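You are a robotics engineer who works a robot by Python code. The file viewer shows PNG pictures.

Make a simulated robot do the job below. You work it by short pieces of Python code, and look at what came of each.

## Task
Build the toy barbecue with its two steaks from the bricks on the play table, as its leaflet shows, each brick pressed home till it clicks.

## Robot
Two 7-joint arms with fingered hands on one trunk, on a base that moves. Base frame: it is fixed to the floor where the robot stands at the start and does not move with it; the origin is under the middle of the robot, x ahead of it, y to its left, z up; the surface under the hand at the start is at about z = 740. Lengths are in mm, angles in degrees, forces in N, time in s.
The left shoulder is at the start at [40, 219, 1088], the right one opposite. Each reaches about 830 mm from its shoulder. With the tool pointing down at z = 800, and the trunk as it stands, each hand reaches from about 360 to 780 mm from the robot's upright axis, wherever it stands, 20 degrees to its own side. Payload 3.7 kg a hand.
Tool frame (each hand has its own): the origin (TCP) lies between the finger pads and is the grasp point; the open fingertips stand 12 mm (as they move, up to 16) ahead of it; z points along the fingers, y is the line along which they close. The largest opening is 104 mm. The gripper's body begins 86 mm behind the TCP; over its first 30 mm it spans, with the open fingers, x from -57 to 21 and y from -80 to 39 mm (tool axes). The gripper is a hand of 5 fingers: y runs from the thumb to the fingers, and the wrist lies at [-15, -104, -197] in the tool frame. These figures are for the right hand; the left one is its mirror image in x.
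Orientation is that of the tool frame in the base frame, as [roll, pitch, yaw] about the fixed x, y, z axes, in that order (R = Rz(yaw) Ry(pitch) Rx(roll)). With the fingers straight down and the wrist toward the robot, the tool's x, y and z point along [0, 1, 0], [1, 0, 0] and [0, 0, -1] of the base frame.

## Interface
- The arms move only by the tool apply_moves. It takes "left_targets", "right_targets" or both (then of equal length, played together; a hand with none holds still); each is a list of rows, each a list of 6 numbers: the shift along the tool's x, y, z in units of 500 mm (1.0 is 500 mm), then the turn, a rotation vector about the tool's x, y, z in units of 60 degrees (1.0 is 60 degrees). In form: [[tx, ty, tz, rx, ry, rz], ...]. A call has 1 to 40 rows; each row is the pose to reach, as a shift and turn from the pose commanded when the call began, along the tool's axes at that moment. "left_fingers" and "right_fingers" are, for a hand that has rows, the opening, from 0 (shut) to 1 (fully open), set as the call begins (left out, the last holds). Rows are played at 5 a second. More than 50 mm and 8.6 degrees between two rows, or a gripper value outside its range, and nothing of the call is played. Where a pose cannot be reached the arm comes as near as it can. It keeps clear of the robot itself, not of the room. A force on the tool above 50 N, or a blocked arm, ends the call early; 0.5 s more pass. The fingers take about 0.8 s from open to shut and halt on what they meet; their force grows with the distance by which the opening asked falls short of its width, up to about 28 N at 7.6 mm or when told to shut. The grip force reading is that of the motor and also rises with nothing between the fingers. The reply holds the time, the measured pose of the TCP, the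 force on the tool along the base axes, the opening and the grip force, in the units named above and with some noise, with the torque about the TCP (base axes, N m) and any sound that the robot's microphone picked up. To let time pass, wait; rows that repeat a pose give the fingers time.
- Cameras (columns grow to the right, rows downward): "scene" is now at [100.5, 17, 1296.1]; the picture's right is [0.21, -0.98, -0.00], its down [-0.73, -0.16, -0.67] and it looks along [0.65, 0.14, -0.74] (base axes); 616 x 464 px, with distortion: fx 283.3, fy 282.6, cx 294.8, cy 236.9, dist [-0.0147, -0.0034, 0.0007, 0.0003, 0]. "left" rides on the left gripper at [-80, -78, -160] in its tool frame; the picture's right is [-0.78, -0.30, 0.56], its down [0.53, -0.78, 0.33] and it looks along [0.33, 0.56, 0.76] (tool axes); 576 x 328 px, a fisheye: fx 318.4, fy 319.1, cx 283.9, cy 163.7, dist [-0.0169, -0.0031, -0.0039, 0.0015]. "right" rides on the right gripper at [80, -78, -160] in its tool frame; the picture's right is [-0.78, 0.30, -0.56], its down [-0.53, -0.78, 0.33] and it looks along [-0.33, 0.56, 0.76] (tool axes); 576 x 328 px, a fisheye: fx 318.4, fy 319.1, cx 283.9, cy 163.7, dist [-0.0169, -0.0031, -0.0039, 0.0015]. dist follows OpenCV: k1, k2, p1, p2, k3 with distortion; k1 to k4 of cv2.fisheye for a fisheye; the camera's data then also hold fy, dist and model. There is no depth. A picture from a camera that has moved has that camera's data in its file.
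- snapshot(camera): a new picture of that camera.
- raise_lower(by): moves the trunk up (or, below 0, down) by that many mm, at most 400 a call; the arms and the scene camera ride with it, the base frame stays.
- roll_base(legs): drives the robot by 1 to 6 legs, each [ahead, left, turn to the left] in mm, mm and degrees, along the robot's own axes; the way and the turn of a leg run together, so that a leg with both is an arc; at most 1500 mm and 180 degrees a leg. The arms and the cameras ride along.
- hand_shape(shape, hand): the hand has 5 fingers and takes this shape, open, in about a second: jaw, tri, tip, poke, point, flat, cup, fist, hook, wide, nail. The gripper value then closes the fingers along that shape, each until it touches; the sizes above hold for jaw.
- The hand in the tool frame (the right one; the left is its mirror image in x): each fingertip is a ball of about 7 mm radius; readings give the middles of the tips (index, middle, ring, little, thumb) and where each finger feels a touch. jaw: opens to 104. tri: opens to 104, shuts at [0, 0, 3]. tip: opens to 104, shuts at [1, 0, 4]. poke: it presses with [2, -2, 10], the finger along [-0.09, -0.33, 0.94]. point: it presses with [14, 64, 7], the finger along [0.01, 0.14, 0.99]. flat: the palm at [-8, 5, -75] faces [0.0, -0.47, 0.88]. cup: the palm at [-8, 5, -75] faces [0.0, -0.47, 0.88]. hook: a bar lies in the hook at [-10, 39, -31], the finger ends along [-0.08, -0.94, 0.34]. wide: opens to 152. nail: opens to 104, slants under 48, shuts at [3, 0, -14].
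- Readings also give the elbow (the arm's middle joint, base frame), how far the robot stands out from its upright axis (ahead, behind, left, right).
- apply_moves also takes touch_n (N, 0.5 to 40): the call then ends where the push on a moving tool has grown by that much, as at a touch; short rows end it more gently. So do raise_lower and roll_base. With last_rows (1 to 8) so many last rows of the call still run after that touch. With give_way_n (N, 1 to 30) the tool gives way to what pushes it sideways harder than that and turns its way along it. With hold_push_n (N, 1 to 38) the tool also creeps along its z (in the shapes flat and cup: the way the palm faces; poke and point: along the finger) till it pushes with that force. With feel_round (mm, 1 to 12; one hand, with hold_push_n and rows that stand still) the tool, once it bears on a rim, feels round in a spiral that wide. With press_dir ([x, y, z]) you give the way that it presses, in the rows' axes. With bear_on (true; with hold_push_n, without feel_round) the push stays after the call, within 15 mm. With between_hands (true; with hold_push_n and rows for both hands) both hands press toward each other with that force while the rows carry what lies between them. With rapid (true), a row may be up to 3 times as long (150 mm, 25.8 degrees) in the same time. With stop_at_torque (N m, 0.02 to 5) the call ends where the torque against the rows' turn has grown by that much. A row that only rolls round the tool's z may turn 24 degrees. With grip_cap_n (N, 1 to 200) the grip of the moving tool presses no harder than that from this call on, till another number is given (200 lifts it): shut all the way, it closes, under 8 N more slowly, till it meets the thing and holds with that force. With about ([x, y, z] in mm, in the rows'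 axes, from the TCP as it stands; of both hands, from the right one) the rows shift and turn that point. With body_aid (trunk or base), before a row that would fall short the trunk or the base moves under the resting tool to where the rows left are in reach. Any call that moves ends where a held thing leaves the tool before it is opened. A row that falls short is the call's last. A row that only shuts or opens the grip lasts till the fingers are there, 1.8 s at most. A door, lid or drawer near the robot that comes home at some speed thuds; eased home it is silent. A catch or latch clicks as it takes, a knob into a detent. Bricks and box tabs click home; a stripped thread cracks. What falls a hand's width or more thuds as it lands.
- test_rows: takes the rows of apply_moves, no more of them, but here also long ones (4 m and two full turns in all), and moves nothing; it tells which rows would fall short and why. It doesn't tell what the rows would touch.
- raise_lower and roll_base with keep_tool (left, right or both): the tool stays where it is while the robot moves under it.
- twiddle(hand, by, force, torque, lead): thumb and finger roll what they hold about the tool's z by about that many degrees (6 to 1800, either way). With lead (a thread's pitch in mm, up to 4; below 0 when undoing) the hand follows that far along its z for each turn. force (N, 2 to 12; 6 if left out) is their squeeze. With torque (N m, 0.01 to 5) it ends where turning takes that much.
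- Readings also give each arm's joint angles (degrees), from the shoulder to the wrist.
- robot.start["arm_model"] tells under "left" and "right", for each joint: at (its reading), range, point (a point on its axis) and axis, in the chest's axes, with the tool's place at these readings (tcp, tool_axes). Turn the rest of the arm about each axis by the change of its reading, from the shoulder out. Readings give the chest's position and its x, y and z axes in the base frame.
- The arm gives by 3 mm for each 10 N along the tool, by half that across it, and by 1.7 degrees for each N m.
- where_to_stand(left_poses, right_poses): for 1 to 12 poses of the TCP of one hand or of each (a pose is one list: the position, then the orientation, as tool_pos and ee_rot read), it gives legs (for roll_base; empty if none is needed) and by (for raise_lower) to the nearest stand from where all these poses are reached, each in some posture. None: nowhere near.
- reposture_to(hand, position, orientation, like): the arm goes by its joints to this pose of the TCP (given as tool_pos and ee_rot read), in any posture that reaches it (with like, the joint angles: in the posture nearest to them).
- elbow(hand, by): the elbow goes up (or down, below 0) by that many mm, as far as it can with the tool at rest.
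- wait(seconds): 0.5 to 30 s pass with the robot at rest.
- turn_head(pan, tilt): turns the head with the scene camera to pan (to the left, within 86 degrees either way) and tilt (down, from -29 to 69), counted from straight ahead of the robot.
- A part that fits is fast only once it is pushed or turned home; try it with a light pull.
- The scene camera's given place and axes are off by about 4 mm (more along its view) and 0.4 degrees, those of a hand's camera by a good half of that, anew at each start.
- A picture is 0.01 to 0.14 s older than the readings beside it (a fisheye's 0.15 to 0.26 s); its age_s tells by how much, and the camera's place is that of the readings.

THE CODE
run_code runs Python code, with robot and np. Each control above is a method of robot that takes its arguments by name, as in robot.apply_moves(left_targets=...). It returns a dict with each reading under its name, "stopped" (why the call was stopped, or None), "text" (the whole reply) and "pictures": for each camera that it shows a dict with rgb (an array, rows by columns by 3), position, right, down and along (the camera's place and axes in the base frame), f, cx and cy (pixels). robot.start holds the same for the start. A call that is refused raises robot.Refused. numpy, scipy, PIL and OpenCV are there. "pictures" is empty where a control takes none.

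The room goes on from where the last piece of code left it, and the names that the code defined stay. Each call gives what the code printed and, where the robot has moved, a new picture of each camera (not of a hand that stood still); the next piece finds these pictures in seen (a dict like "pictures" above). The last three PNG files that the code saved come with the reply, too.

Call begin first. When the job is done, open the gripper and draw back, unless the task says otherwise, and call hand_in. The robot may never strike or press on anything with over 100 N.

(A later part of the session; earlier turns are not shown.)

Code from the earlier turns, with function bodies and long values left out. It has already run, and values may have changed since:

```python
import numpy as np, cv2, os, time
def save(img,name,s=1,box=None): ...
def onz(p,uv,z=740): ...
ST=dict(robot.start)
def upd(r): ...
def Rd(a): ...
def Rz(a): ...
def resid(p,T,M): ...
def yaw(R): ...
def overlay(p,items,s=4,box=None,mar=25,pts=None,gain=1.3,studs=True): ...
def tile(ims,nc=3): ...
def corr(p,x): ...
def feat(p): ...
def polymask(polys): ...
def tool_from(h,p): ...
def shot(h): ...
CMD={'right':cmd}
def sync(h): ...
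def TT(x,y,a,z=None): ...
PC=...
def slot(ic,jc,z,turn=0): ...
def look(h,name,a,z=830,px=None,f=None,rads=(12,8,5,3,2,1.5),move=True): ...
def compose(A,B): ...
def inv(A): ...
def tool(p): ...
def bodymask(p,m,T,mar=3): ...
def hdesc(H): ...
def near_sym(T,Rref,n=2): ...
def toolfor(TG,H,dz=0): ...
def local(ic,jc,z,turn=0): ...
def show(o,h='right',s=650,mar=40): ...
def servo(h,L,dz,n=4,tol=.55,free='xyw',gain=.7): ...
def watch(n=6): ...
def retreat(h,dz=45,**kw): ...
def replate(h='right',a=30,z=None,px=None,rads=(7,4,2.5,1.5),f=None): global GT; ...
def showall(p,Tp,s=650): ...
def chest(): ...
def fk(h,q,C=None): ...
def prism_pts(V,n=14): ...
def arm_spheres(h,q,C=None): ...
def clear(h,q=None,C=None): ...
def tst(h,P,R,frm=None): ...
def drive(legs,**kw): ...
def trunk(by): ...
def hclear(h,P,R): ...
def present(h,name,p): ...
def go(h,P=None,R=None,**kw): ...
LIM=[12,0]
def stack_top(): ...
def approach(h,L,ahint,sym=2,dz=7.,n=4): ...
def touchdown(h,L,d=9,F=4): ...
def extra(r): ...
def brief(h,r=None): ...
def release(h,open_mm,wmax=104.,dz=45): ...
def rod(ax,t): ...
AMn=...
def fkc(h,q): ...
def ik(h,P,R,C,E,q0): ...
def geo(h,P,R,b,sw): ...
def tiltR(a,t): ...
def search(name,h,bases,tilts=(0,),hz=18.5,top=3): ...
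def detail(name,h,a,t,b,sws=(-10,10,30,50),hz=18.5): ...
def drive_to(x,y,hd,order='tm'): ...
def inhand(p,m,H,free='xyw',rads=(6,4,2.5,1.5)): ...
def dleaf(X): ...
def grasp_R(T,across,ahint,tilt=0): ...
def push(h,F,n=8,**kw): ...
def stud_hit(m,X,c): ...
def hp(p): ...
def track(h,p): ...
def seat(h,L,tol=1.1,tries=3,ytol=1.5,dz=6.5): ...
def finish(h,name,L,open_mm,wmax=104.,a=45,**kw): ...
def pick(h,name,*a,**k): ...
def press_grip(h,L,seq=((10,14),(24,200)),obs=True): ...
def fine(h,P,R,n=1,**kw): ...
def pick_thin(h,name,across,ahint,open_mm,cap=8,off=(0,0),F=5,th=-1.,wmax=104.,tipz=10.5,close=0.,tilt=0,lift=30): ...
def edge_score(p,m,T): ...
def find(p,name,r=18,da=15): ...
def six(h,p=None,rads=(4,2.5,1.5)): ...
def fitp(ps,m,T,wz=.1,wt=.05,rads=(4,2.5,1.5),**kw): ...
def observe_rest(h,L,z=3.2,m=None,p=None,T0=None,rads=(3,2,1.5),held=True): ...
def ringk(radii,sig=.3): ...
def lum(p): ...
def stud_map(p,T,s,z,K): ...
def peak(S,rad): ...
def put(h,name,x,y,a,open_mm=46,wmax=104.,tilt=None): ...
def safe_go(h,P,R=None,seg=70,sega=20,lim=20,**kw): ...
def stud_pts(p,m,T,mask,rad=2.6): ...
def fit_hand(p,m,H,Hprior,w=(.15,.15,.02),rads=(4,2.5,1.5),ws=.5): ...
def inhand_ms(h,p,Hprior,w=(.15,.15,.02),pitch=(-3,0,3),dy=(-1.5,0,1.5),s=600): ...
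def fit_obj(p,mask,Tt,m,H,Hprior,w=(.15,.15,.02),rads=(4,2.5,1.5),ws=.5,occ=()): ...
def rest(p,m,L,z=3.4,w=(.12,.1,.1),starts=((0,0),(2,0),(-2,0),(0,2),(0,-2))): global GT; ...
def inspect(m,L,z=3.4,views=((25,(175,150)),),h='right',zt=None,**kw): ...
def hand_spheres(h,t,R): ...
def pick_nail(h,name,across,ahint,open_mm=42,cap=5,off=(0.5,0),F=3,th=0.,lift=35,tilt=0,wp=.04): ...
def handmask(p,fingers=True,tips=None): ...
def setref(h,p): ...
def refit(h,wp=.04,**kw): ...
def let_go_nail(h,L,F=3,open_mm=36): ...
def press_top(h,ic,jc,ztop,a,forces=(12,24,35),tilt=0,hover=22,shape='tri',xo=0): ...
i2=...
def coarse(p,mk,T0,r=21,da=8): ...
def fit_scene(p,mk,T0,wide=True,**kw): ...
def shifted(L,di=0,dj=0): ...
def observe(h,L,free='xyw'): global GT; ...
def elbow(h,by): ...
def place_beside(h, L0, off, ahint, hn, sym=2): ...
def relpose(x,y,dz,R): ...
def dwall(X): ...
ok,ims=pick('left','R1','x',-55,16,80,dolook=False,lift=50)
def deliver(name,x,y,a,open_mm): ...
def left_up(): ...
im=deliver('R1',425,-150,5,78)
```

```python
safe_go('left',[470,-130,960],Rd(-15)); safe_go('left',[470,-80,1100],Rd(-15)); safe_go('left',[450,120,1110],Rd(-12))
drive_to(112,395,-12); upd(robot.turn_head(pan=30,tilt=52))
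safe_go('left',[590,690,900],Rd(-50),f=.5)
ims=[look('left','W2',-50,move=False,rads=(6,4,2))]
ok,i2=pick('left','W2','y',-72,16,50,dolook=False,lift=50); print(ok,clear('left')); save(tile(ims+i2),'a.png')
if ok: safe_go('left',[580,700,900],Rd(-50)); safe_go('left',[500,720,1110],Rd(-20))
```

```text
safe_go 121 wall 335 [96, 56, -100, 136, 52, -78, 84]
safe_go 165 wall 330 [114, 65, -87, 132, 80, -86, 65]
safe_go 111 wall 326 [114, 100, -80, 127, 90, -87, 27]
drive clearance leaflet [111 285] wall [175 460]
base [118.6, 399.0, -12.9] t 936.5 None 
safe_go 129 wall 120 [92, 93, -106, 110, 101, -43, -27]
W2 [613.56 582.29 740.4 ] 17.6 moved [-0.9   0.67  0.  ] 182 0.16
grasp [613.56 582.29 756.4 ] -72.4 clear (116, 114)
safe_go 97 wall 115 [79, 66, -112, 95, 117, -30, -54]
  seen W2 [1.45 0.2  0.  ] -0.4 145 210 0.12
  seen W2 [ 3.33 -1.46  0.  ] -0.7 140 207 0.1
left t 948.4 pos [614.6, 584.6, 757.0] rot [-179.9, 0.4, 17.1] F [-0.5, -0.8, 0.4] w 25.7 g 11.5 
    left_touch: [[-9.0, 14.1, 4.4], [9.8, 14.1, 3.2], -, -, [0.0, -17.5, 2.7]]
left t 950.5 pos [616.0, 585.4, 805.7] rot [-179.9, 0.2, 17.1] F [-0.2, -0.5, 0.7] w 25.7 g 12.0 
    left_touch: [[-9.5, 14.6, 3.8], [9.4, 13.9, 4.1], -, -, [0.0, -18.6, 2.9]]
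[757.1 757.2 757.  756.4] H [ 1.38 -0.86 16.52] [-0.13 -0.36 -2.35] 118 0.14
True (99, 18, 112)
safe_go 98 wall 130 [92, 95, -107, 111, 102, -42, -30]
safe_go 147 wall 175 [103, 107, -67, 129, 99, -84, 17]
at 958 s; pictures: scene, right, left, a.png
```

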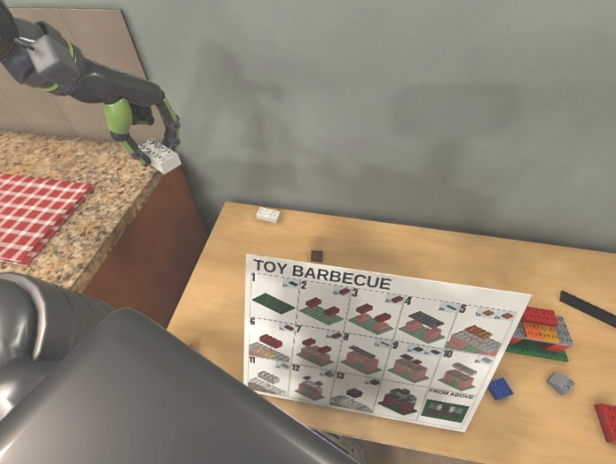

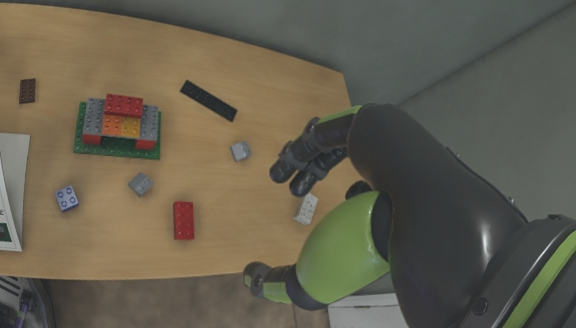

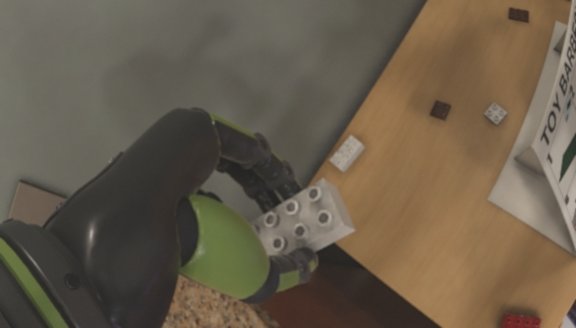

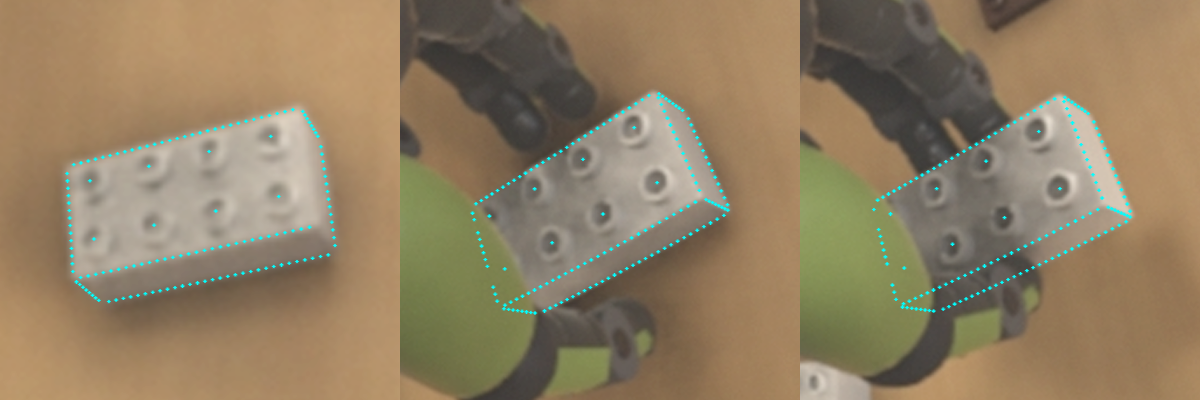

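```python
import inspect as _insp
print(LIM)
p=shot('scene'); save(p['rgb'],'sc.png',2)
p=shot('left'); save(p['rgb'],'l.png',1.5)
for k,(m,T) in PC.items(): print(k,T[0].round(1),round(yaw(T[1]),1))
print(ST['robot x, y, heading'],ST['left_grip_width'],ST['left_grasp_force'],CMD['left'][0],CMD['right'][0])
```

```text
[12, 0]
R7 [ 521.4 -231.9  740.4] 94.6
R5 [757.6 -18.  740.4] -11.2
R4 [594.5 267.9 740.4] 67.8
R3 [716.7 321.  740.4] 113.5
R2 [727.5 463.1 740.4] 105.5
R1 [ 426.  -149.4  740.4] -175.4
R6 [305.  665.  740.4] 45.0
W1 [727.4 651.1 740.4] 88.8
W2 [613.6 582.3 740.4] 17.6
W3 [ 478.  -408.   740.4] -25.0
grey1 [718.4  54.3 740.4] 7.7
grey2 [ 432.  -198.2  740.4] 114.2
blackP [ 679.  -180.   740.4] 73.0
black [ 586.  -367.   740.4] 20.0
yellow [ 814.1 -208.8  740.4] 4.4
orange [ 760.7 -304.4  740.4] 17.4
Br3 [605.5 180.6 740.4] 19.2
Br2 [632.  478.  740.4] 12.9
S1 [ 581.  -259.   740.4] 115.0
S2 [476.  -64.  740.4] 45.0
blue [429.2  51.2 740.4] 32.5
whiteP [539.3 432.6 740.4] -7.1
[118.6, 399.1, -12.9] 25.6 12.5 [ 500.  720. 1110.] [ 353.12 -108.98 1112.67]
at 958 s; pictures: sc.png, l.png
```

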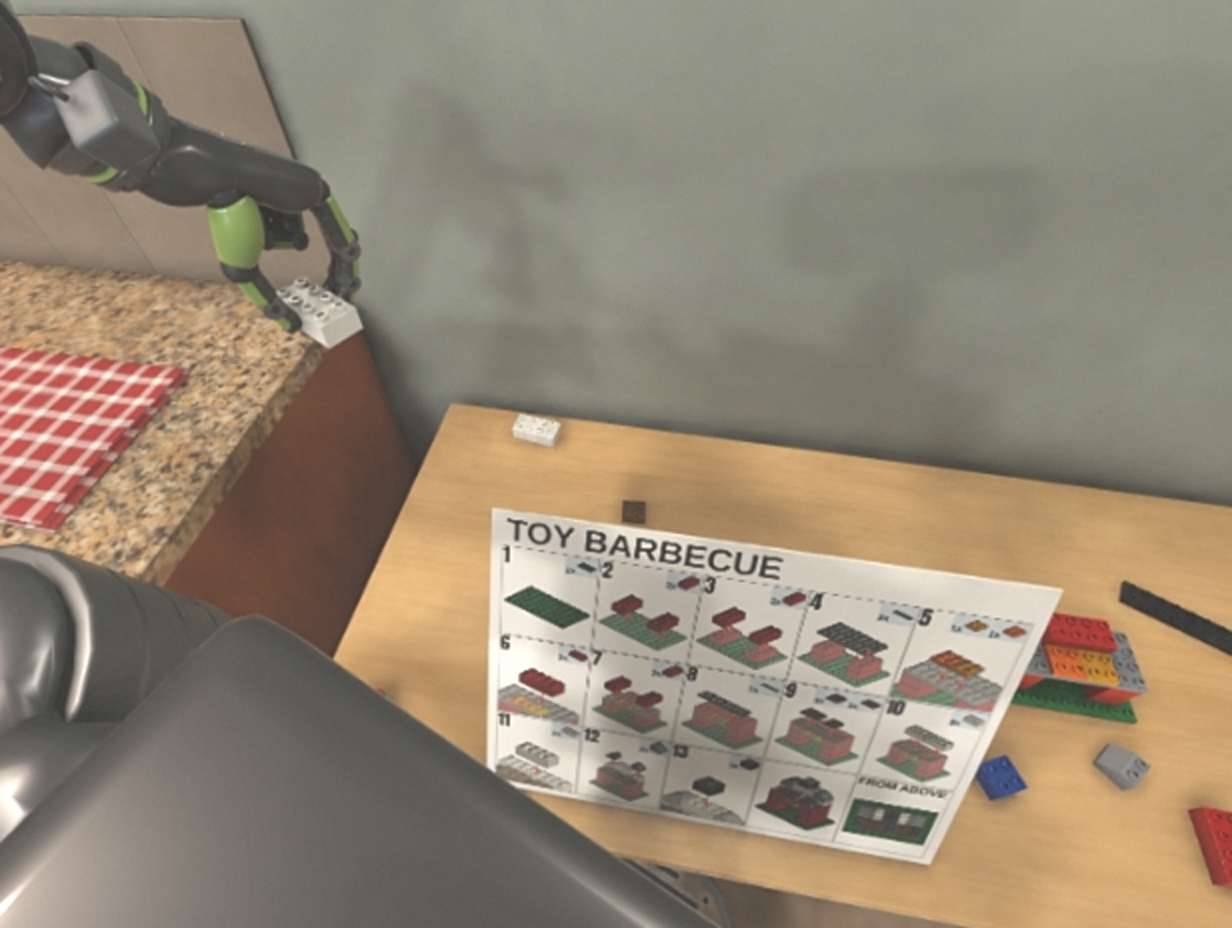

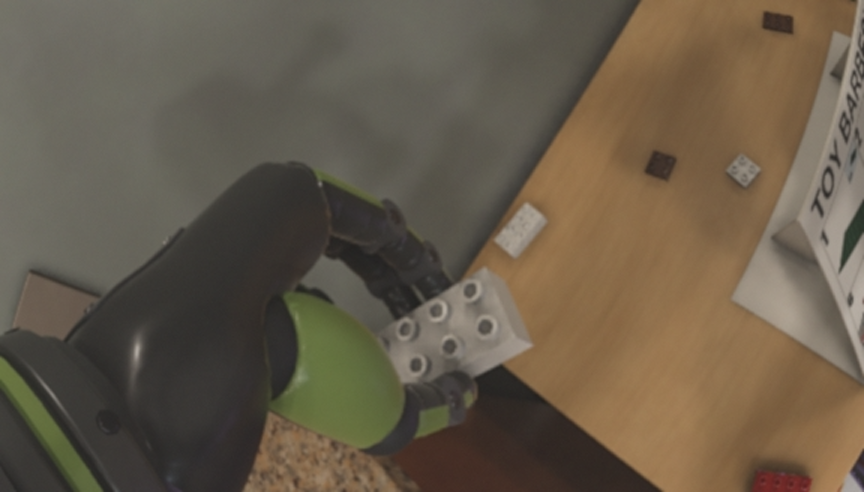

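```python
def deliver(name,x,y,a,open_mm,stand=(-10,-255,-12)):
    drive_to(*stand); upd(robot.turn_head(pan=12,tilt=56))
    c=CMD['left']; print(c[0],clear('left'))
    safe_go('left',[x+10,y+40,1060],Rd(a)); safe_go('left',[x,y,800],Rd(a))
    im=put('left',name,x,y,a,open_mm); print(name,PC[name][1][0],yaw(PC[name][1][1]),clear('left'))
    return im
drive_to(-10,-255,-12); upd(robot.turn_head(pan=12,tilt=56))
c=CMD['left']; print(c[0],clear('left'), CMD['right'][0])
tst('left',[515,-150,1060],Rd(-55))
p=shot('scene'); save(p['rgb'],'sc.png',2)
```

```text
drive clearance leaflet [107 282] wall [175 451]
base [-14.3, -251.4, -12.2] t 962.1 None left_touch: [[-8.7, 14.1, 3.9], [8.9, 14.1, 4.0], -, -, [-0.9, -18.2, 2.9]]
[ 365.63   74.75 1108.3 ] (141, 24, 411) [ 231.19 -753.85 1114.9 ]
every row is in reach
at 963 s; pictures: scene, right, left, sc.png
```

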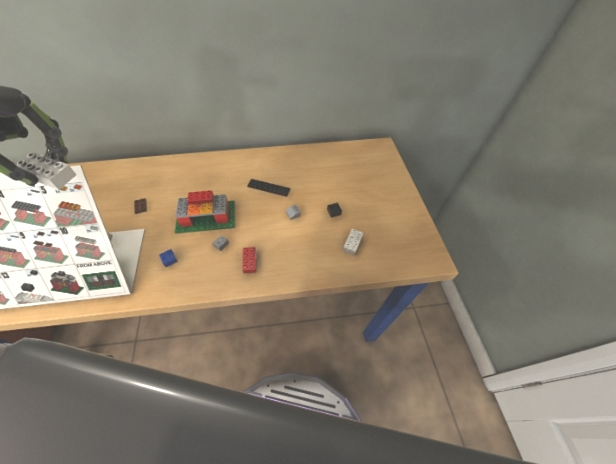

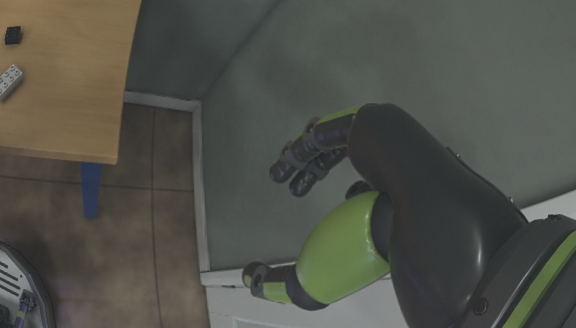

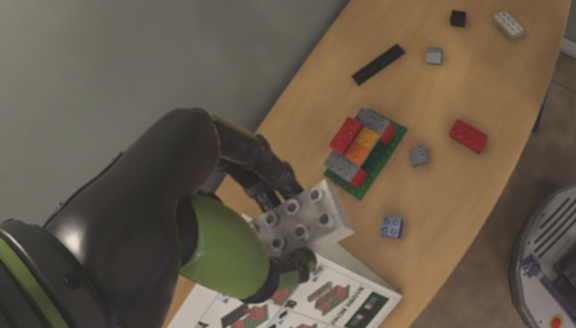

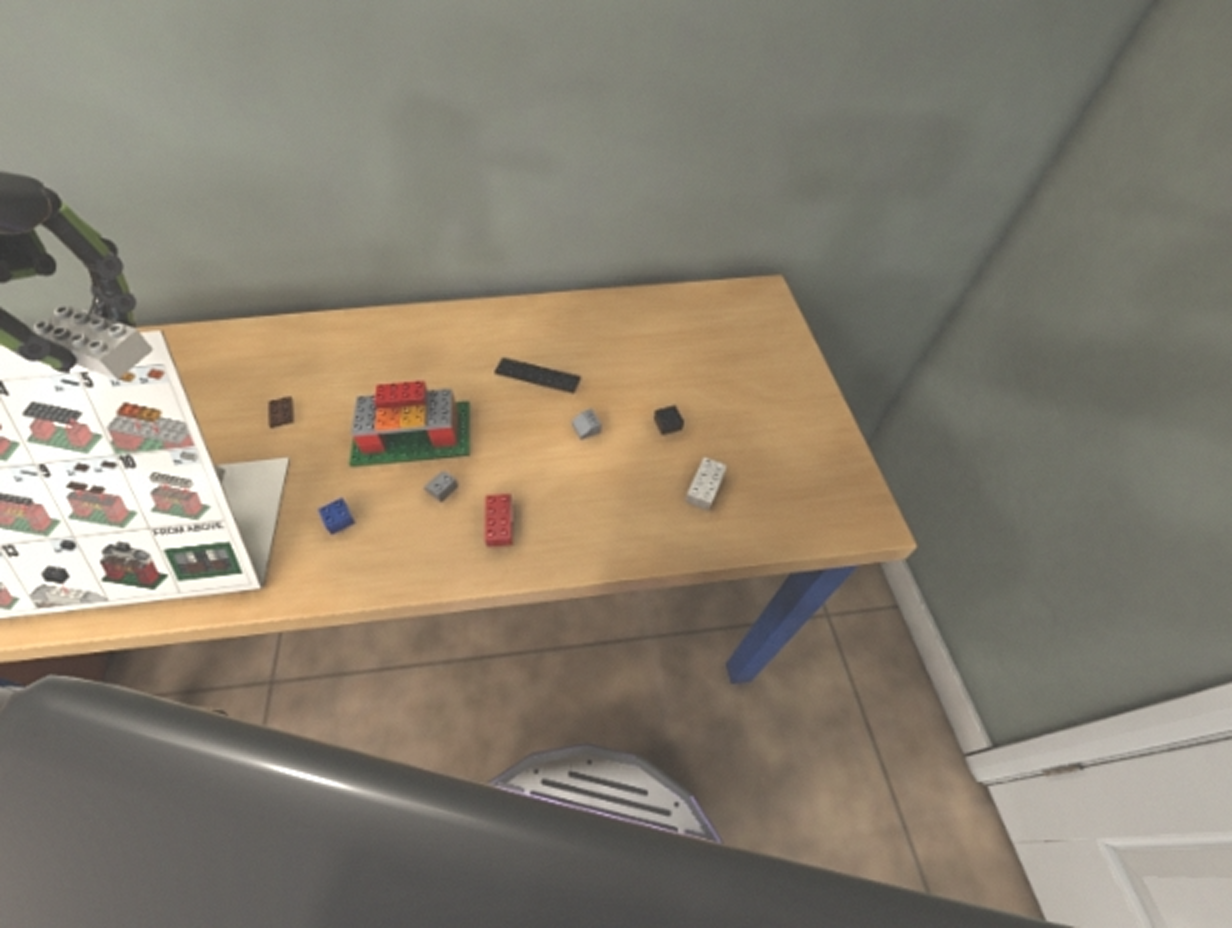

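```python
print(onz(p,np.array([[441,285],[484,378]]),0)); print(ST['right_elbow'],CMD['right'][0], ST.get('robot stands out'), [k for k in ST if 'out' in k])
safe_go('left',[515,-160,1060],Rd(-55)); safe_go('left',[510,-195,800],Rd(-55))
print(clear('left'))
```

```text
[[  697.56 -1027.46     0.  ]
 [  253.34 -1090.47     0.  ]]
[-166.0, -726.1, 1306.0] [ 231.19 -753.85 1114.9 ] None ['stands out', "left joints allow a turn about the tool's z of", "right joints allow a turn about the tool's z of", 'right hand out of reach, approached as far as the arm can', 'left hand out of reach, approached as far as the arm can']
safe_go 144 wall 294 [92, 59, -76, 105, 92, -68, 4]
safe_go 86 wall 304 [66, 52, -90, 99, 65, -38, 12]
(86, 12, 304)
at 975 s; pictures: scene, left
```

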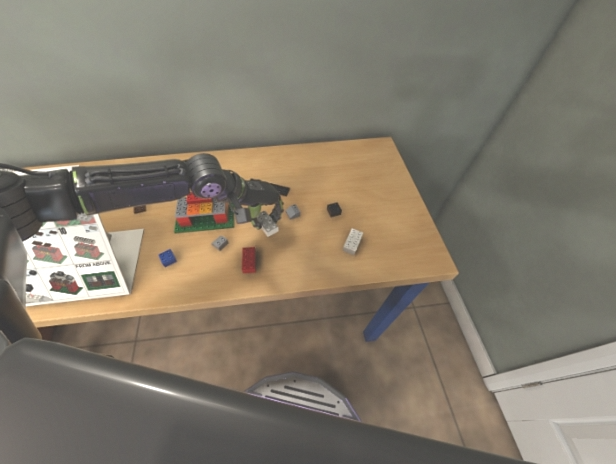

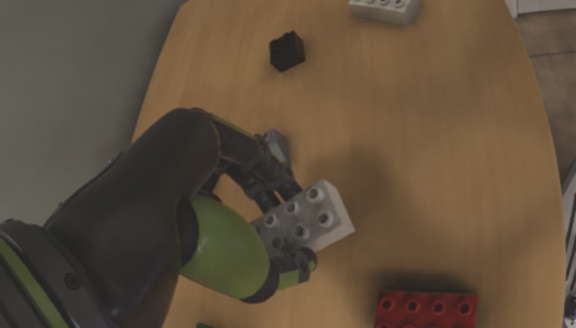

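```python
im=put('left','W2',510,-195,-55,46); print(PC['W2'][1][0],yaw(PC['W2'][1][1]),clear('left'))
save(im,'a.png')
```

```text
safe_go 86 wall 304 [66, 51, -90, 99, 65, -38, 12]
left t 978.5 pos [509.4, -194.7, 756.9] rot [-179.8, 0.0, 35.2] F [0.7, -0.1, 0.4] w 24.8 g 12.0 TOUCH
    left_touch: [[-8.3, 13.4, 3.4], [9.3, 14.1, 3.6], -, -, [0.5, -17.4, 3.3]]
  seen W2 [-0.23  0.2   0.  ] 0.9 145 210 0.15
[ 510.23 -193.79  740.4 ] 33.79700910963201 (84, 11, 303)
at 982 s; pictures: scene, left, a.png
```

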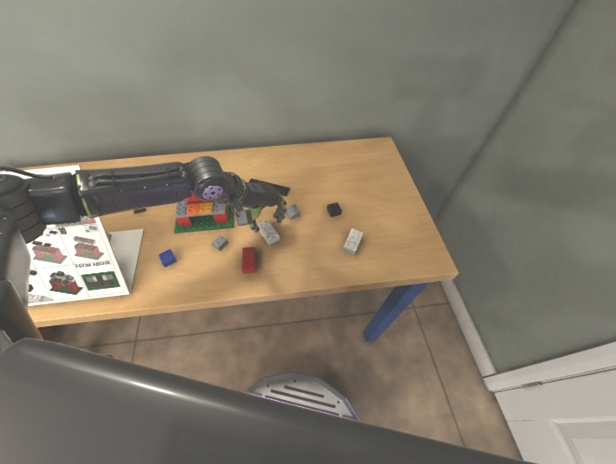

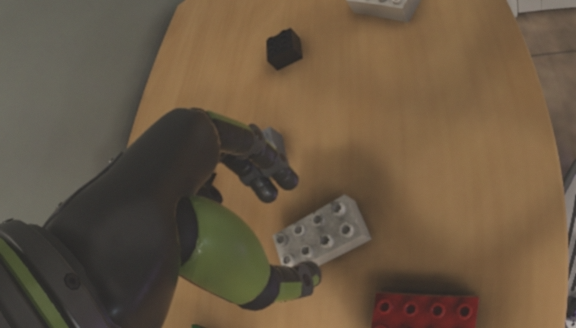

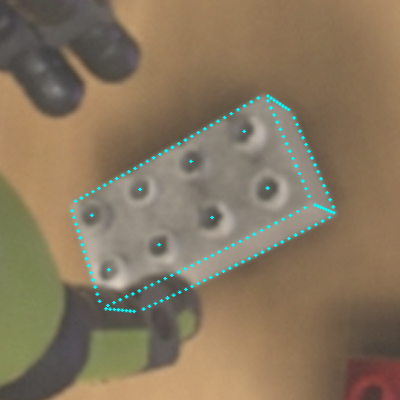

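```python
safe_go('left',[505,-170,960]); safe_go('left',[480,-100,1100],Rd(-35)); safe_go('left',[400,80,1110],Rd(-15))
print(ST['stands out'])
drive_to(-30,330,-12); upd(robot.turn_head(pan=45,tilt=52))
print(CMD['left'][0],clear('left'))
p=shot('scene'); save(p['rgb'],'sc.png',2)
```

```text
safe_go 95 wall 305 [81, 60, -80, 109, 81, -57, 8]
safe_go 159 wall 318 [99, 69, -74, 116, 88, -77, 26]
safe_go 127 wall 377 [100, 102, -67, 124, 94, -84, 20]
[408.0, 344.0, 598.0, 563.0]
drive clearance leaflet [109 406] wall [183 604]
base [-25.0, 328.8, -11.9] t 994.8 None 
[ 383.24  668.32 1111.69] (153, 24, 182)
at 996 s; pictures: scene, right, left, sc.png
```

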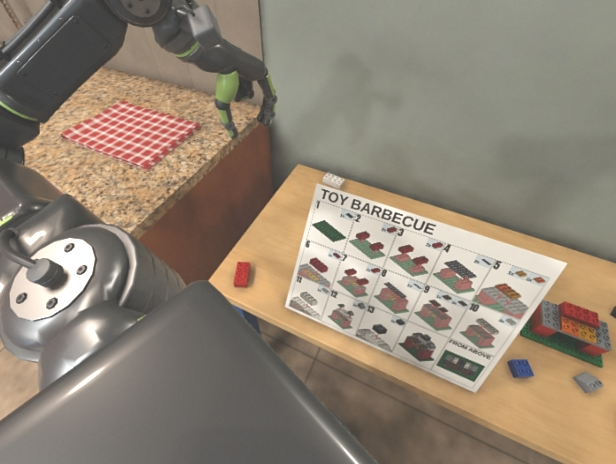

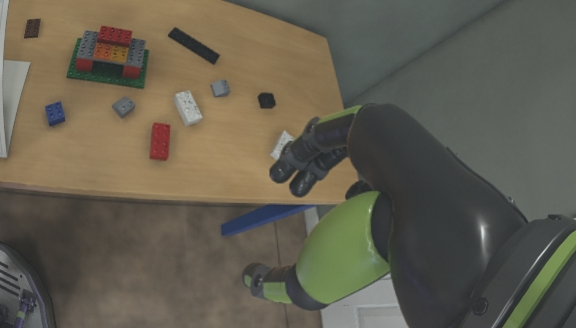

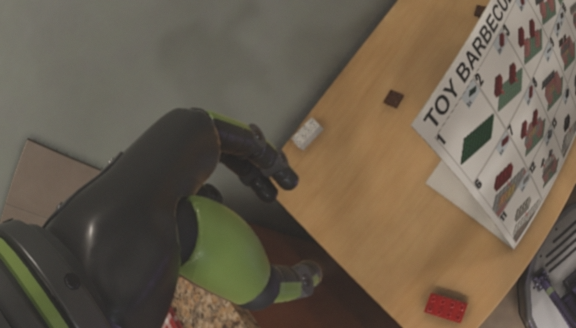

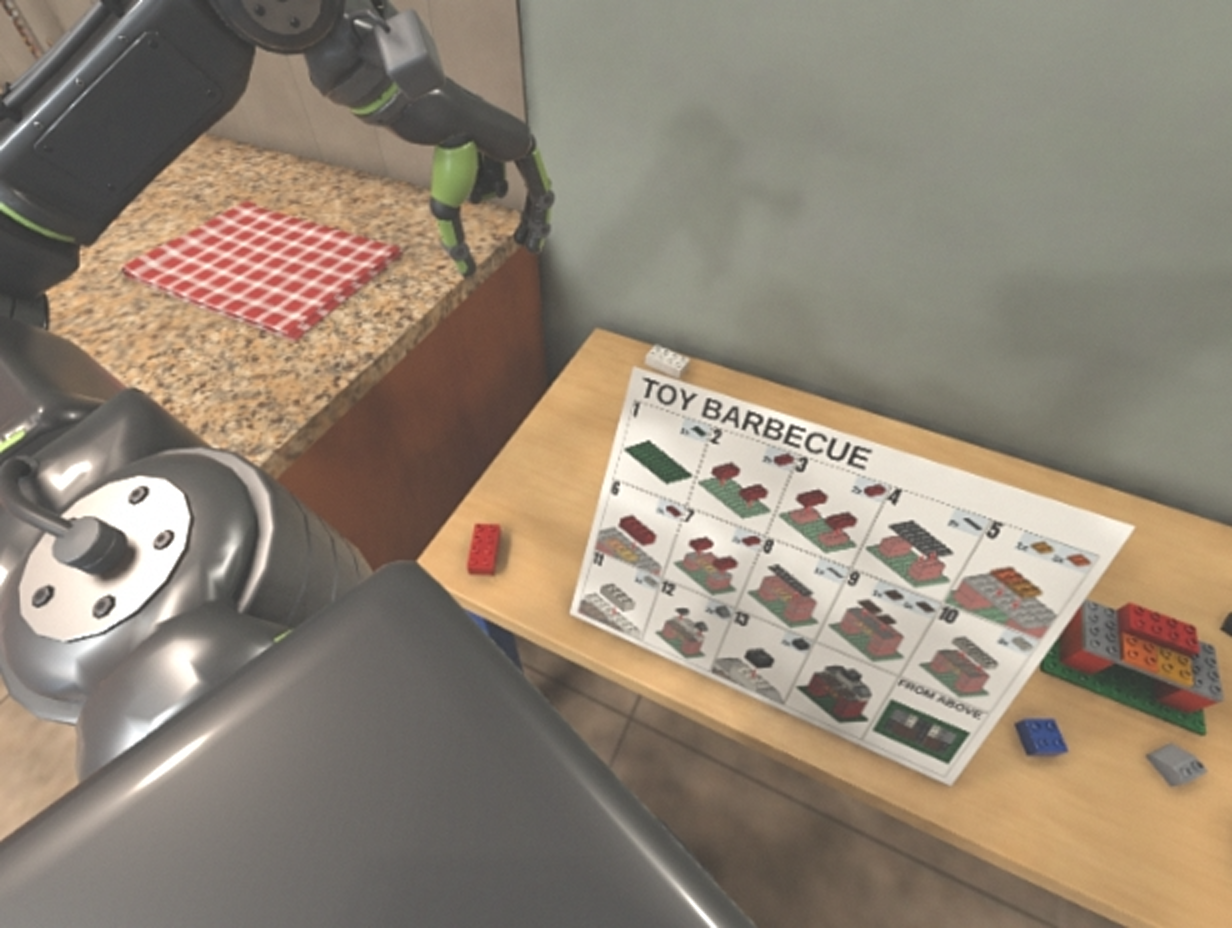

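```python
im=find(p,'R6',r=21,da=15); save(im,'a.png')
T=PC['R6'][1]
for a in (yaw(T[1]),yaw(T[1])-90): print(a,hclear('left',T[0]+[0,0,17],Rd(a)))
safe_go('left',*relpose(430,330,-70,Rd(0)))
drive_to(-50,330,15); upd(robot.turn_head(pan=25,tilt=55))
print(CMD['left'][0],clear('left'),ST['left_elbow'])
```

```text
Traceback (most recent call last):
  File "code117", line 1, in <module>
    im=find(p,'R6',r=21,da=15); save(im,'a.png')
  File "code64", line 9, in find
    m,T=PC[name]; q=dict(p,mask=handmask(p)); feat(q)
                                ~~~~~~~~^^^
  File "code88", line 4, in handmask
    if ST[h+'_shape']!='nail': return _hm(p,fingers,tips)
       ~~^^^^^^^^^^^^
KeyError: 'scene_shape'
at 996 s; pictures: none, as the robot has not moved
```

```python
p=shot('left'); im=find(p,'R6',r=21,da=15); save(im,'a.png')
T=PC['R6'][1]
for a in (yaw(T[1]),yaw(T[1])-90): print(a,hclear('left',T[0]+[0,0,17],Rd(a)))
safe_go('left',*relpose(430,330,-70,Rd(0)))
drive_to(-50,330,15); upd(robot.turn_head(pan=25,tilt=55))
print(CMD['left'][0],clear('left'),ST['left_elbow'])
```

```text
find R6 [287.94 672.5  740.4 ] 31.0 0.47 143 0.16
31.006088740140093 (63, 133)
-58.99391125985991 (77, 52)
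safe_go 107 wall 198 [94, 78, -69, 120, 79, -84, 42]
drive clearance leaflet [107 182] wall [195 376]
base [-56.4, 333.6, 14.9] t 1001.5 None 
[ 277.78  761.05 1092.07] (248, 24, 204) [-66.1, 872.8, 1181.3]
at 1003 s; pictures: scene, right, left, a.png
```

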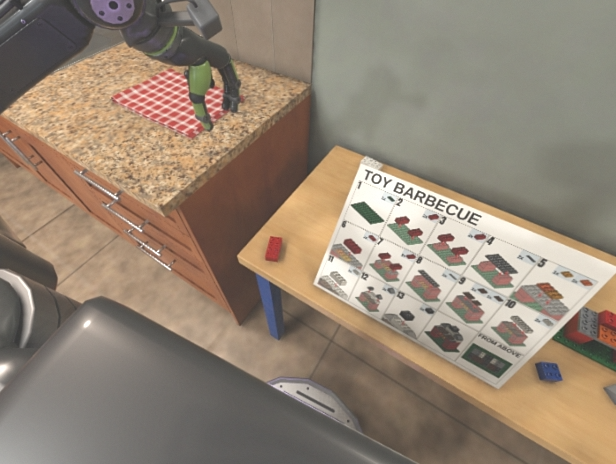

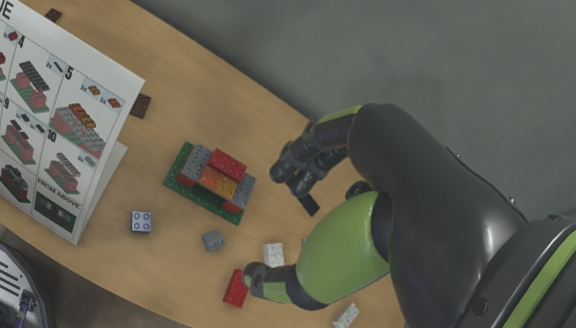

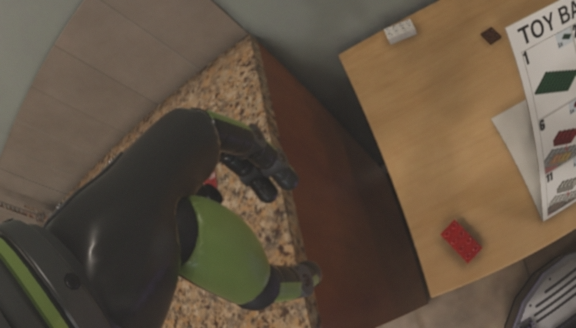

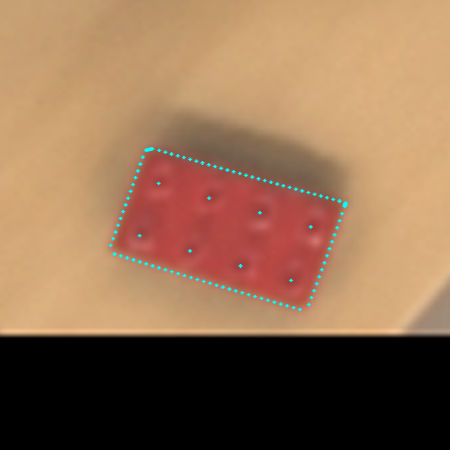

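```python
T=PC['R6'][1]
safe_go('left',[T[0][0],T[0][1]+25,860],Rd(31),f=80/104)
ok,ims=pick('left','R6','x',31,17.5,80,cap=12,dolook=False)
print(ok,clear('left')); save(tile(ims),'a.png')
```

```text
safe_go 114 wall 109 [68, 66, -88, 129, 34, -77, 87]
grasp [287.94 672.5  757.9 ] 31.0 clear (63, 133)
safe_go 78 wall 91 [59, 59, -92, 123, 22, -75, 95]
  seen R6 [0.37 1.13 0.  ] -0.3 186 210 0.06
  seen R6 [-1.09  1.38  0.  ] -0.5 161 207 0.09
left t 1013.3 pos [287.8, 673.7, 759.6] rot [180.0, -0.2, 121.0] F [0.1, 1.0, -0.5] w 56.9 g 11.8 
    left_touch: [[-8.5, 30.0, 3.4], [9.6, 28.4, 3.6], -, -, [1.0, -33.8, 2.8]]
left t 1015.1 pos [287.7, 675.7, 803.5] rot [180.0, -0.2, 121.0] F [0.4, 0.1, 0.2] w 57.7 g 11.8 
    left_touch: [[-7.4, 28.4, 4.1], [9.9, 28.8, 4.4], -, -, [-0.8, -34.0, 2.6]]
[759.5 759.3 759.6 757.9] H [ 0.35 -1.29 18.68] [ -0.28   0.09 -89.72] 157 0.07
True (87, 18, 99)
at 1015 s; pictures: scene, left, a.png
```

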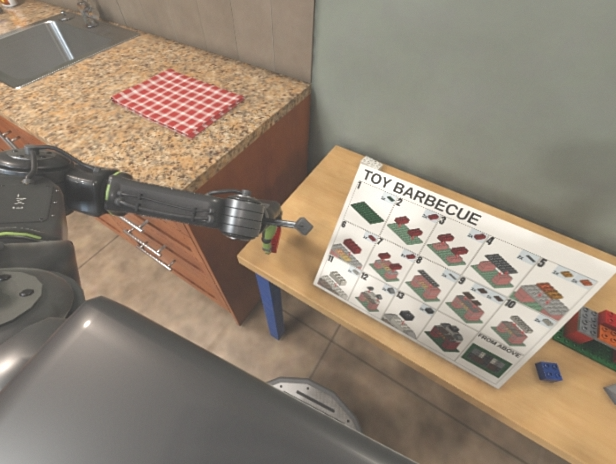

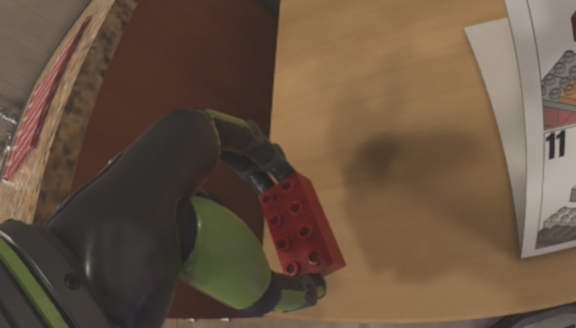

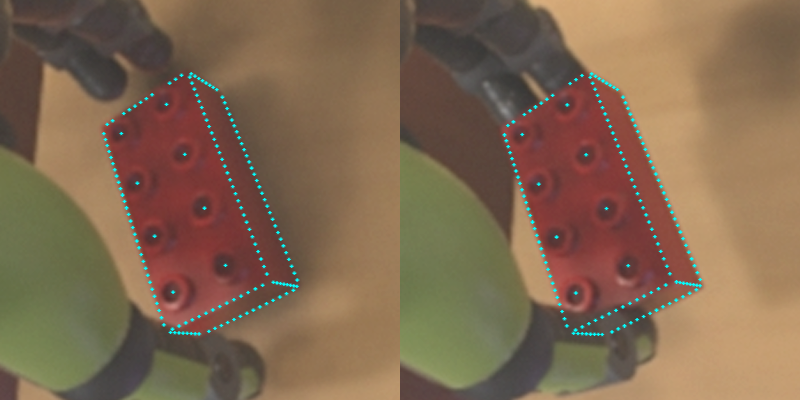

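```python
safe_go('left',[300,700,950],Rd(15)); safe_go('left',*relpose(440,320,-65,Rd(-5)))
drive_to(-10,-255,-12); upd(robot.turn_head(pan=12,tilt=56)); print(CMD['left'][0],clear('left'))
tst('left',[455,-230,1060],Rd(-5))
```

```text
safe_go 118 wall 134 [80, 72, -82, 129, 54, -72, 62]
safe_go 173 wall 213 [94, 76, -67, 118, 81, -83, 36]
drive clearance leaflet [102 187] wall [196 401]
base [-2.8, -252.4, -11.0] t 1025.6 None left_touch: [[-8.9, 29.6, 4.2], [8.3, 28.9, 3.5], -, -, [-0.8, -34.0, 2.8]]
[ 490.19  -13.61 1098.47] (166, 24, 300)
every row is in reach
at 1027 s; pictures: scene, right, left
```

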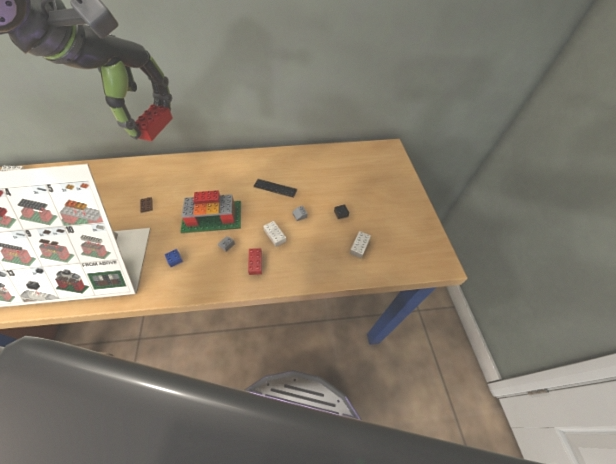

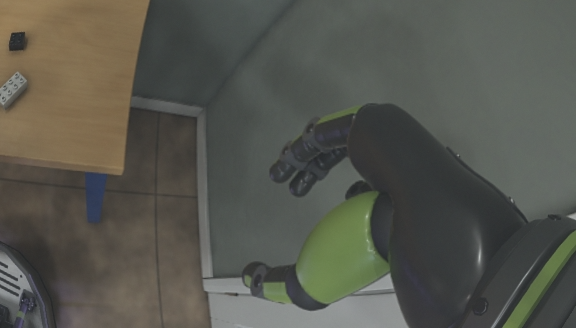

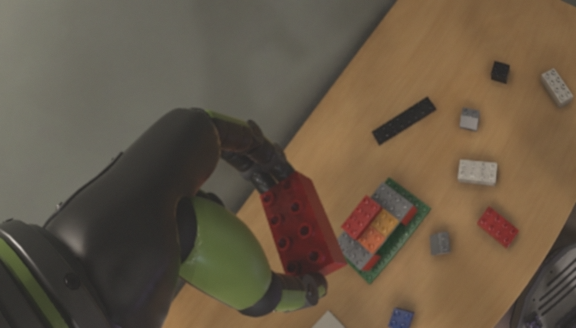

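```python
safe_go('left',[470,-215,1040],Rd(-8)); safe_go('left',[440,-250,800],Rd(-5))
im=put('left','R6',440,-250,-3,78); print(PC['R6'][1][0],yaw(PC['R6'][1][1]),clear('left'))
save(im,'a.png')
```

```text
safe_go 137 wall 342 [90, 41, -75, 122, 61, -97, 78]
safe_go 81 wall 376 [65, 33, -95, 115, 25, -85, 95]
safe_go 82 wall 376 [64, 32, -95, 115, 26, -86, 97]
left t 1039.8 pos [441.6, -252.0, 759.4] rot [-179.8, -0.3, 86.7] F [-0.6, 0.2, 0.4] w 56.5 g 11.8 TOUCH
    left_touch: [[-7.8, 29.6, 4.4], [8.6, 28.6, 3.6], -, -, [-0.5, -33.8, 2.9]]
  seen R6 [-0.14 -1.85  0.  ] -0.5 128 180 0.07
[ 439.37 -254.07  740.4 ] -3.478166843004771 (82, 8, 377)
at 1043 s; pictures: scene, left, a.png
```

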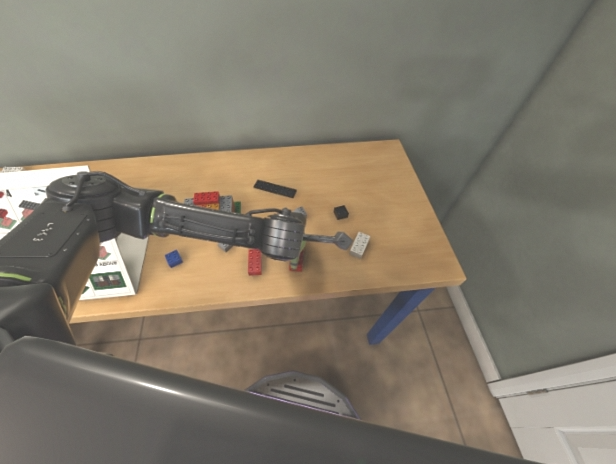

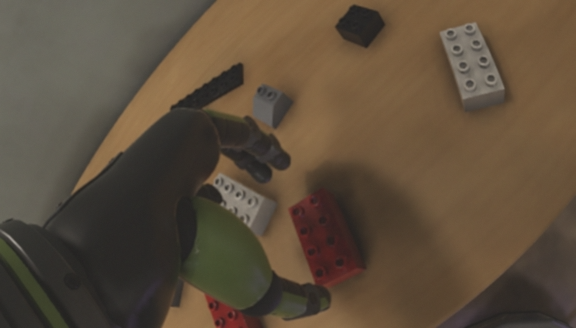

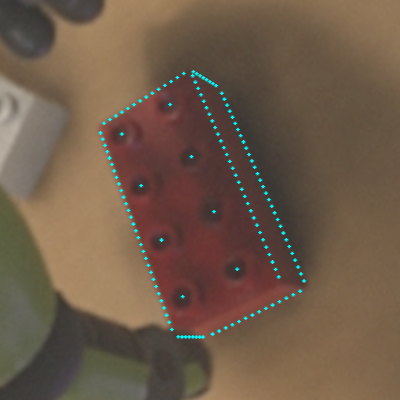

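```python
safe_go('left',[470,-215,960],Rd(-8)); safe_go('left',[490,-100,1100],Rd(-15)); safe_go('left',[430,70,1110],Rd(-20))
T=PC['W1'][1]
for a in (-91,-1,89):
    for t in (-20,-15,-10,0,10,15,20):
        print(a,t,hclear('left',T[0]+[0,0,17],tiltR(a,t)),end=' | ')
    print()
```

```text
safe_go 82 wall 345 [82, 43, -82, 124, 49, -90, 83]
left t 1048.4 pos [479.3, -134.8, 1054.3] rot [179.8, 0.2, 77.6] F [-0.2, 0.5, 0.1] w 78.2 g 0.0 
safe_go 135 wall 308 [94, 62, -68, 120, 75, -89, 51]
safe_go 127 wall 349 [91, 95, -60, 121, 94, -81, 18]
-91 -20 (263, -93) | -91 -15 (260, -77) | -91 -10 (257, -61) | -91 0 (249, -27) | -91 10 (241, 5) | -91 15 (234, 13) | -91 20 (222, 18) | 
-1 -20 (219, -14) | -1 -15 (216, -14) | -1 -10 (205, -13) | -1 0 (186, -12) | -1 10 (171, -11) | -1 15 (166, -10) | -1 20 (163, -10) | 
89 -20 (179, 12) | 89 -15 (192, -3) | 89 -10 (207, -18) | 89 0 (232, -47) | 89 10 (244, -74) | 89 15 (249, -86) | 89 20 (253, -97) |
at 1053 s; pictures: scene, left
```

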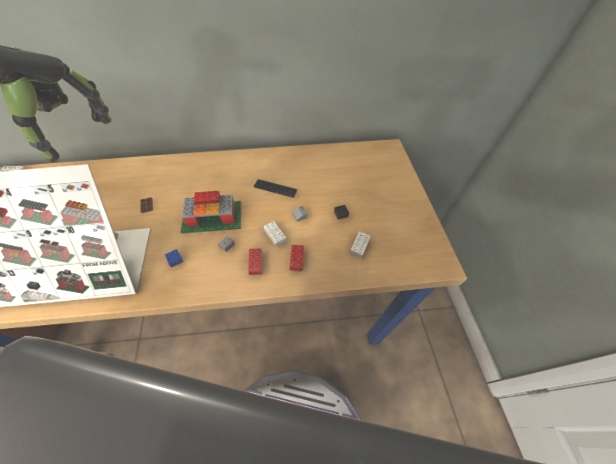

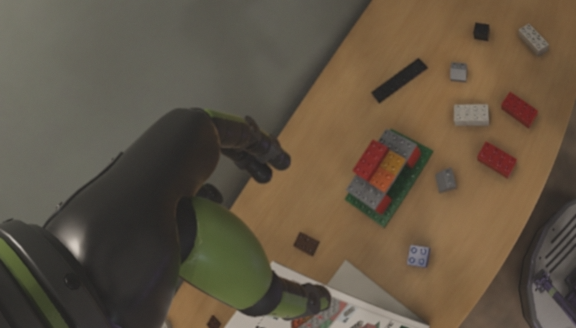

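```python
for b in [(112,395,-12,1180),(120,440,-20,1180),(120,480,-25,1180),(120,440,-20,1130)]:
    detail('W1','left',-91,17,b)
print(AMn['left']['rg'])
```

```text
W1 left -91 17 (112, 395, -12, 1180) hand (230, 15)
  sw -10 arm 73 d 561 E [ 409.  794. 1041.] [ 47.  50. -57.  54. -70.  57.  77.] 0.0
  sw 10 arm 73 d 561 E [ 426.  799. 1080.] [ 61.  53. -86.  54. -48.  49.  71.] 0.0
  sw 30 arm 73 d 561 E [ 445.  790. 1116.] [  75.   51. -115.   54.  -23.   44.   60.] 0.0
  sw 50 arm 73 d 561 E [ 466.  768. 1146.] [  85.   46. -141.   54.    5.   42.   46.] 0.0
W1 left -91 17 (120, 440, -20, 1180) hand (230, 15)
  sw -10 arm 73 d 522 E [ 419.  846. 1035.] [ 30.  59. -41.  70. -76.  52.  88.] 0.0
  sw 10 arm 73 d 522 E [ 443.  852. 1085.] [ 50.  64. -76.  70. -56.  41.  81.] 0.0
  sw 30 arm 73 d 522 E [ 470.  840. 1131.] [  75.   63. -115.   70.  -27.   33.   66.] 0.0
  sw 50 arm 73 d 522 E [ 497.  811. 1169.] [  91.   57. -145.   70.    6.   31.   45.] 0.7
W1 left -91 17 (120, 480, -25, 1180) hand (230, 15)
  sw -10 arm 73 d 501 E [ 431.  878. 1032.] [ 20.  61. -33.  77.  99. -48. -85.] 0.0
  sw 10 arm 73 d 501 E [ 458.  883. 1086.] [ 42.  68. -69.  77. -61.  36.  89.] 0.0
  sw 30 arm 73 d 501 E [ 488.  869. 1137.] [  75.   68. -115.   77.  -31.   27.   72.] 0.0
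  sw 50 arm 73 d 501 E [ 517.  835. 1179.] [  84.   66. -129.   77.  162.  -25. -117.] 1.6
W1 left -91 17 (120, 440, -20, 1130) hand (230, 15)
  sw -10 arm 67 d 502 E [ 418.  861. 1008.] [ 32.  63. -40.  77. 103. -55. -85.] 0.0
  sw 10 arm 73 d 502 E [ 439.  867. 1064.] [ 58.  69. -80.  77. -57.  43.  88.] 0.0
  sw 30 arm 73 d 502 E [ 464.  852. 1117.] [  89.   67. -125.   77.  -30.   34.   73.] 0.0
  sw 50 arm 73 d 502 E [ 490.  819. 1161.] [  97.   64. -139.   77.  162.  -32. -115.] 1.7
[[ -66.  170.]
 [ -23.  147.]
 [-147.  147.]
 [   2.  144.]
 [-164.  164.]
 [-115.  115.]
 [-172.  172.]]
at 1053 s; pictures: none, as the robot has not moved
```

```python
drive_to(112,400,-12); upd(robot.turn_head(pan=35,tilt=48)); print(CMD['left'][0],clear('left'))
safe_go('left',[620,680,1050],tiltR(-60,10),f=80/104)
safe_go('left',[685,655,880],tiltR(-91,17))
print(clear('left'),ST['left_elbow'])
p=shot('left'); save(find(p,'W1',r=9,da=5),'a.png')
```

```text
drive clearance leaflet [111 280] wall [156 457]
base [112.2, 401.5, -12.2] t 1057.3 None 
[ 550.81  717.19 1109.7 ] (208, 0, 155)
safe_go 207 wall 103 [82, 84, -66, 107, 102, -69, -28]
safe_go 177 wall 58 [64, 69, -72, 84, 114, -56, -82]
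(188, 3, 58) [375.1, 867.8, 1115.1]
find W1 [728.11 651.02 740.4 ] 89.1 0.47 159 0.13
at 1065 s; pictures: scene, right, left, a.png
```

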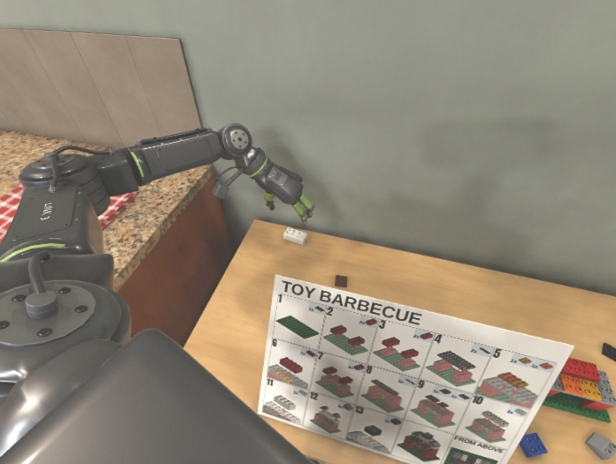

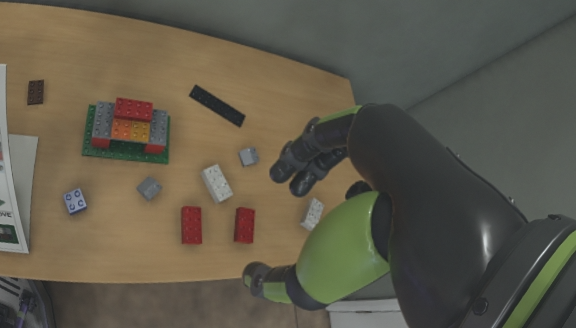

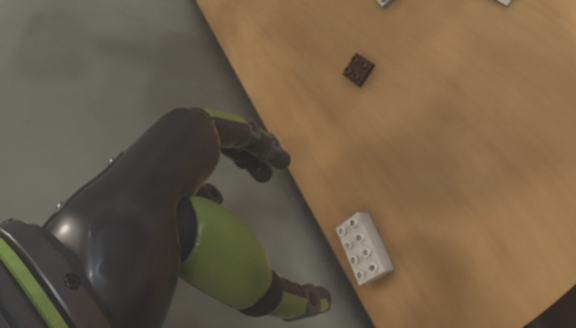

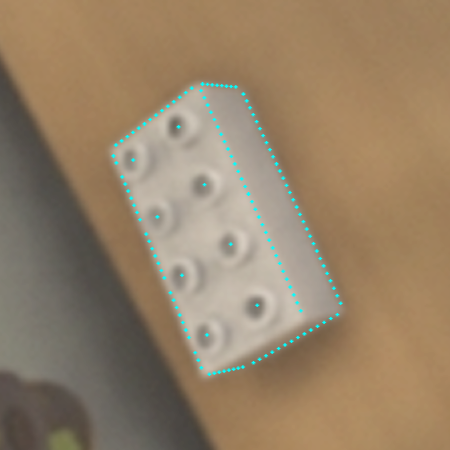

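```python
print(onz(p,np.array([[372,327],[290,172],[197,2]]),740.4))
safe_go('left',[705,651,800],tiltR(-91,18))
r=go('left',[728,651,790],step=5,touch_n=3,hold=2)
assert not r['stopped']
ok,ims=pick('left','W1','x',-91,16.5,80,cap=12,dolook=False,tilt=18,lift=30,hover=28)
print(ok,clear('left')); save(tile(ims),'a.png')
```

```text
[[ 763.02  726.18  740.4 ]
 [ 786.69  508.89  740.4 ]
 [ 877.47 -240.91  740.4 ]]
safe_go 171 wall 38 [58, 61, -74, 72, 117, -50, -94]
left t 1069.0 pos [729.3, 650.1, 791.3] rot [-180.0, -18.1, -1.1] F [0.3, 0.1, 0.6] w 80.5 g 0.0 
grasp [727.03 651.04 756.9 ] -90.9 clear (226, 16)
safe_go 157 wall 16 [58, 56, -73, 64, 118, -52, -98]
  seen W1 [-0.32 -0.3   0.  ] -0.4 181 189 0.16
  seen W1 [-0.72 -0.12  0.  ] -0.5 138 181 0.14
left t 1074.2 pos [725.9, 652.7, 758.2] rot [179.9, -18.0, -1.1] F [-0.4, -0.1, 0.6] w 58.0 g 11.7 
    left_touch: [[-7.6, 31.5, 4.2], [8.0, 30.9, 3.8], -, -, [0.0, -31.9, 2.6]]
left t 1075.6 pos [728.0, 651.4, 785.6] rot [179.9, -18.0, -1.1] F [-0.4, 0.2, -0.8] w 58.2 g 11.9 
    left_touch: [[-7.9, 30.8, 3.3], [8.5, 30.2, 3.3], -, -, [0.1, -32.0, 3.2]]
[756.6 756.6 758.2 756.9] H [-3.26  0.25 16.46] [17.95  0.02 90.13] 110 0.19
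True (156, 4, 16)
at 1076 s; pictures: scene, left, a.png
```

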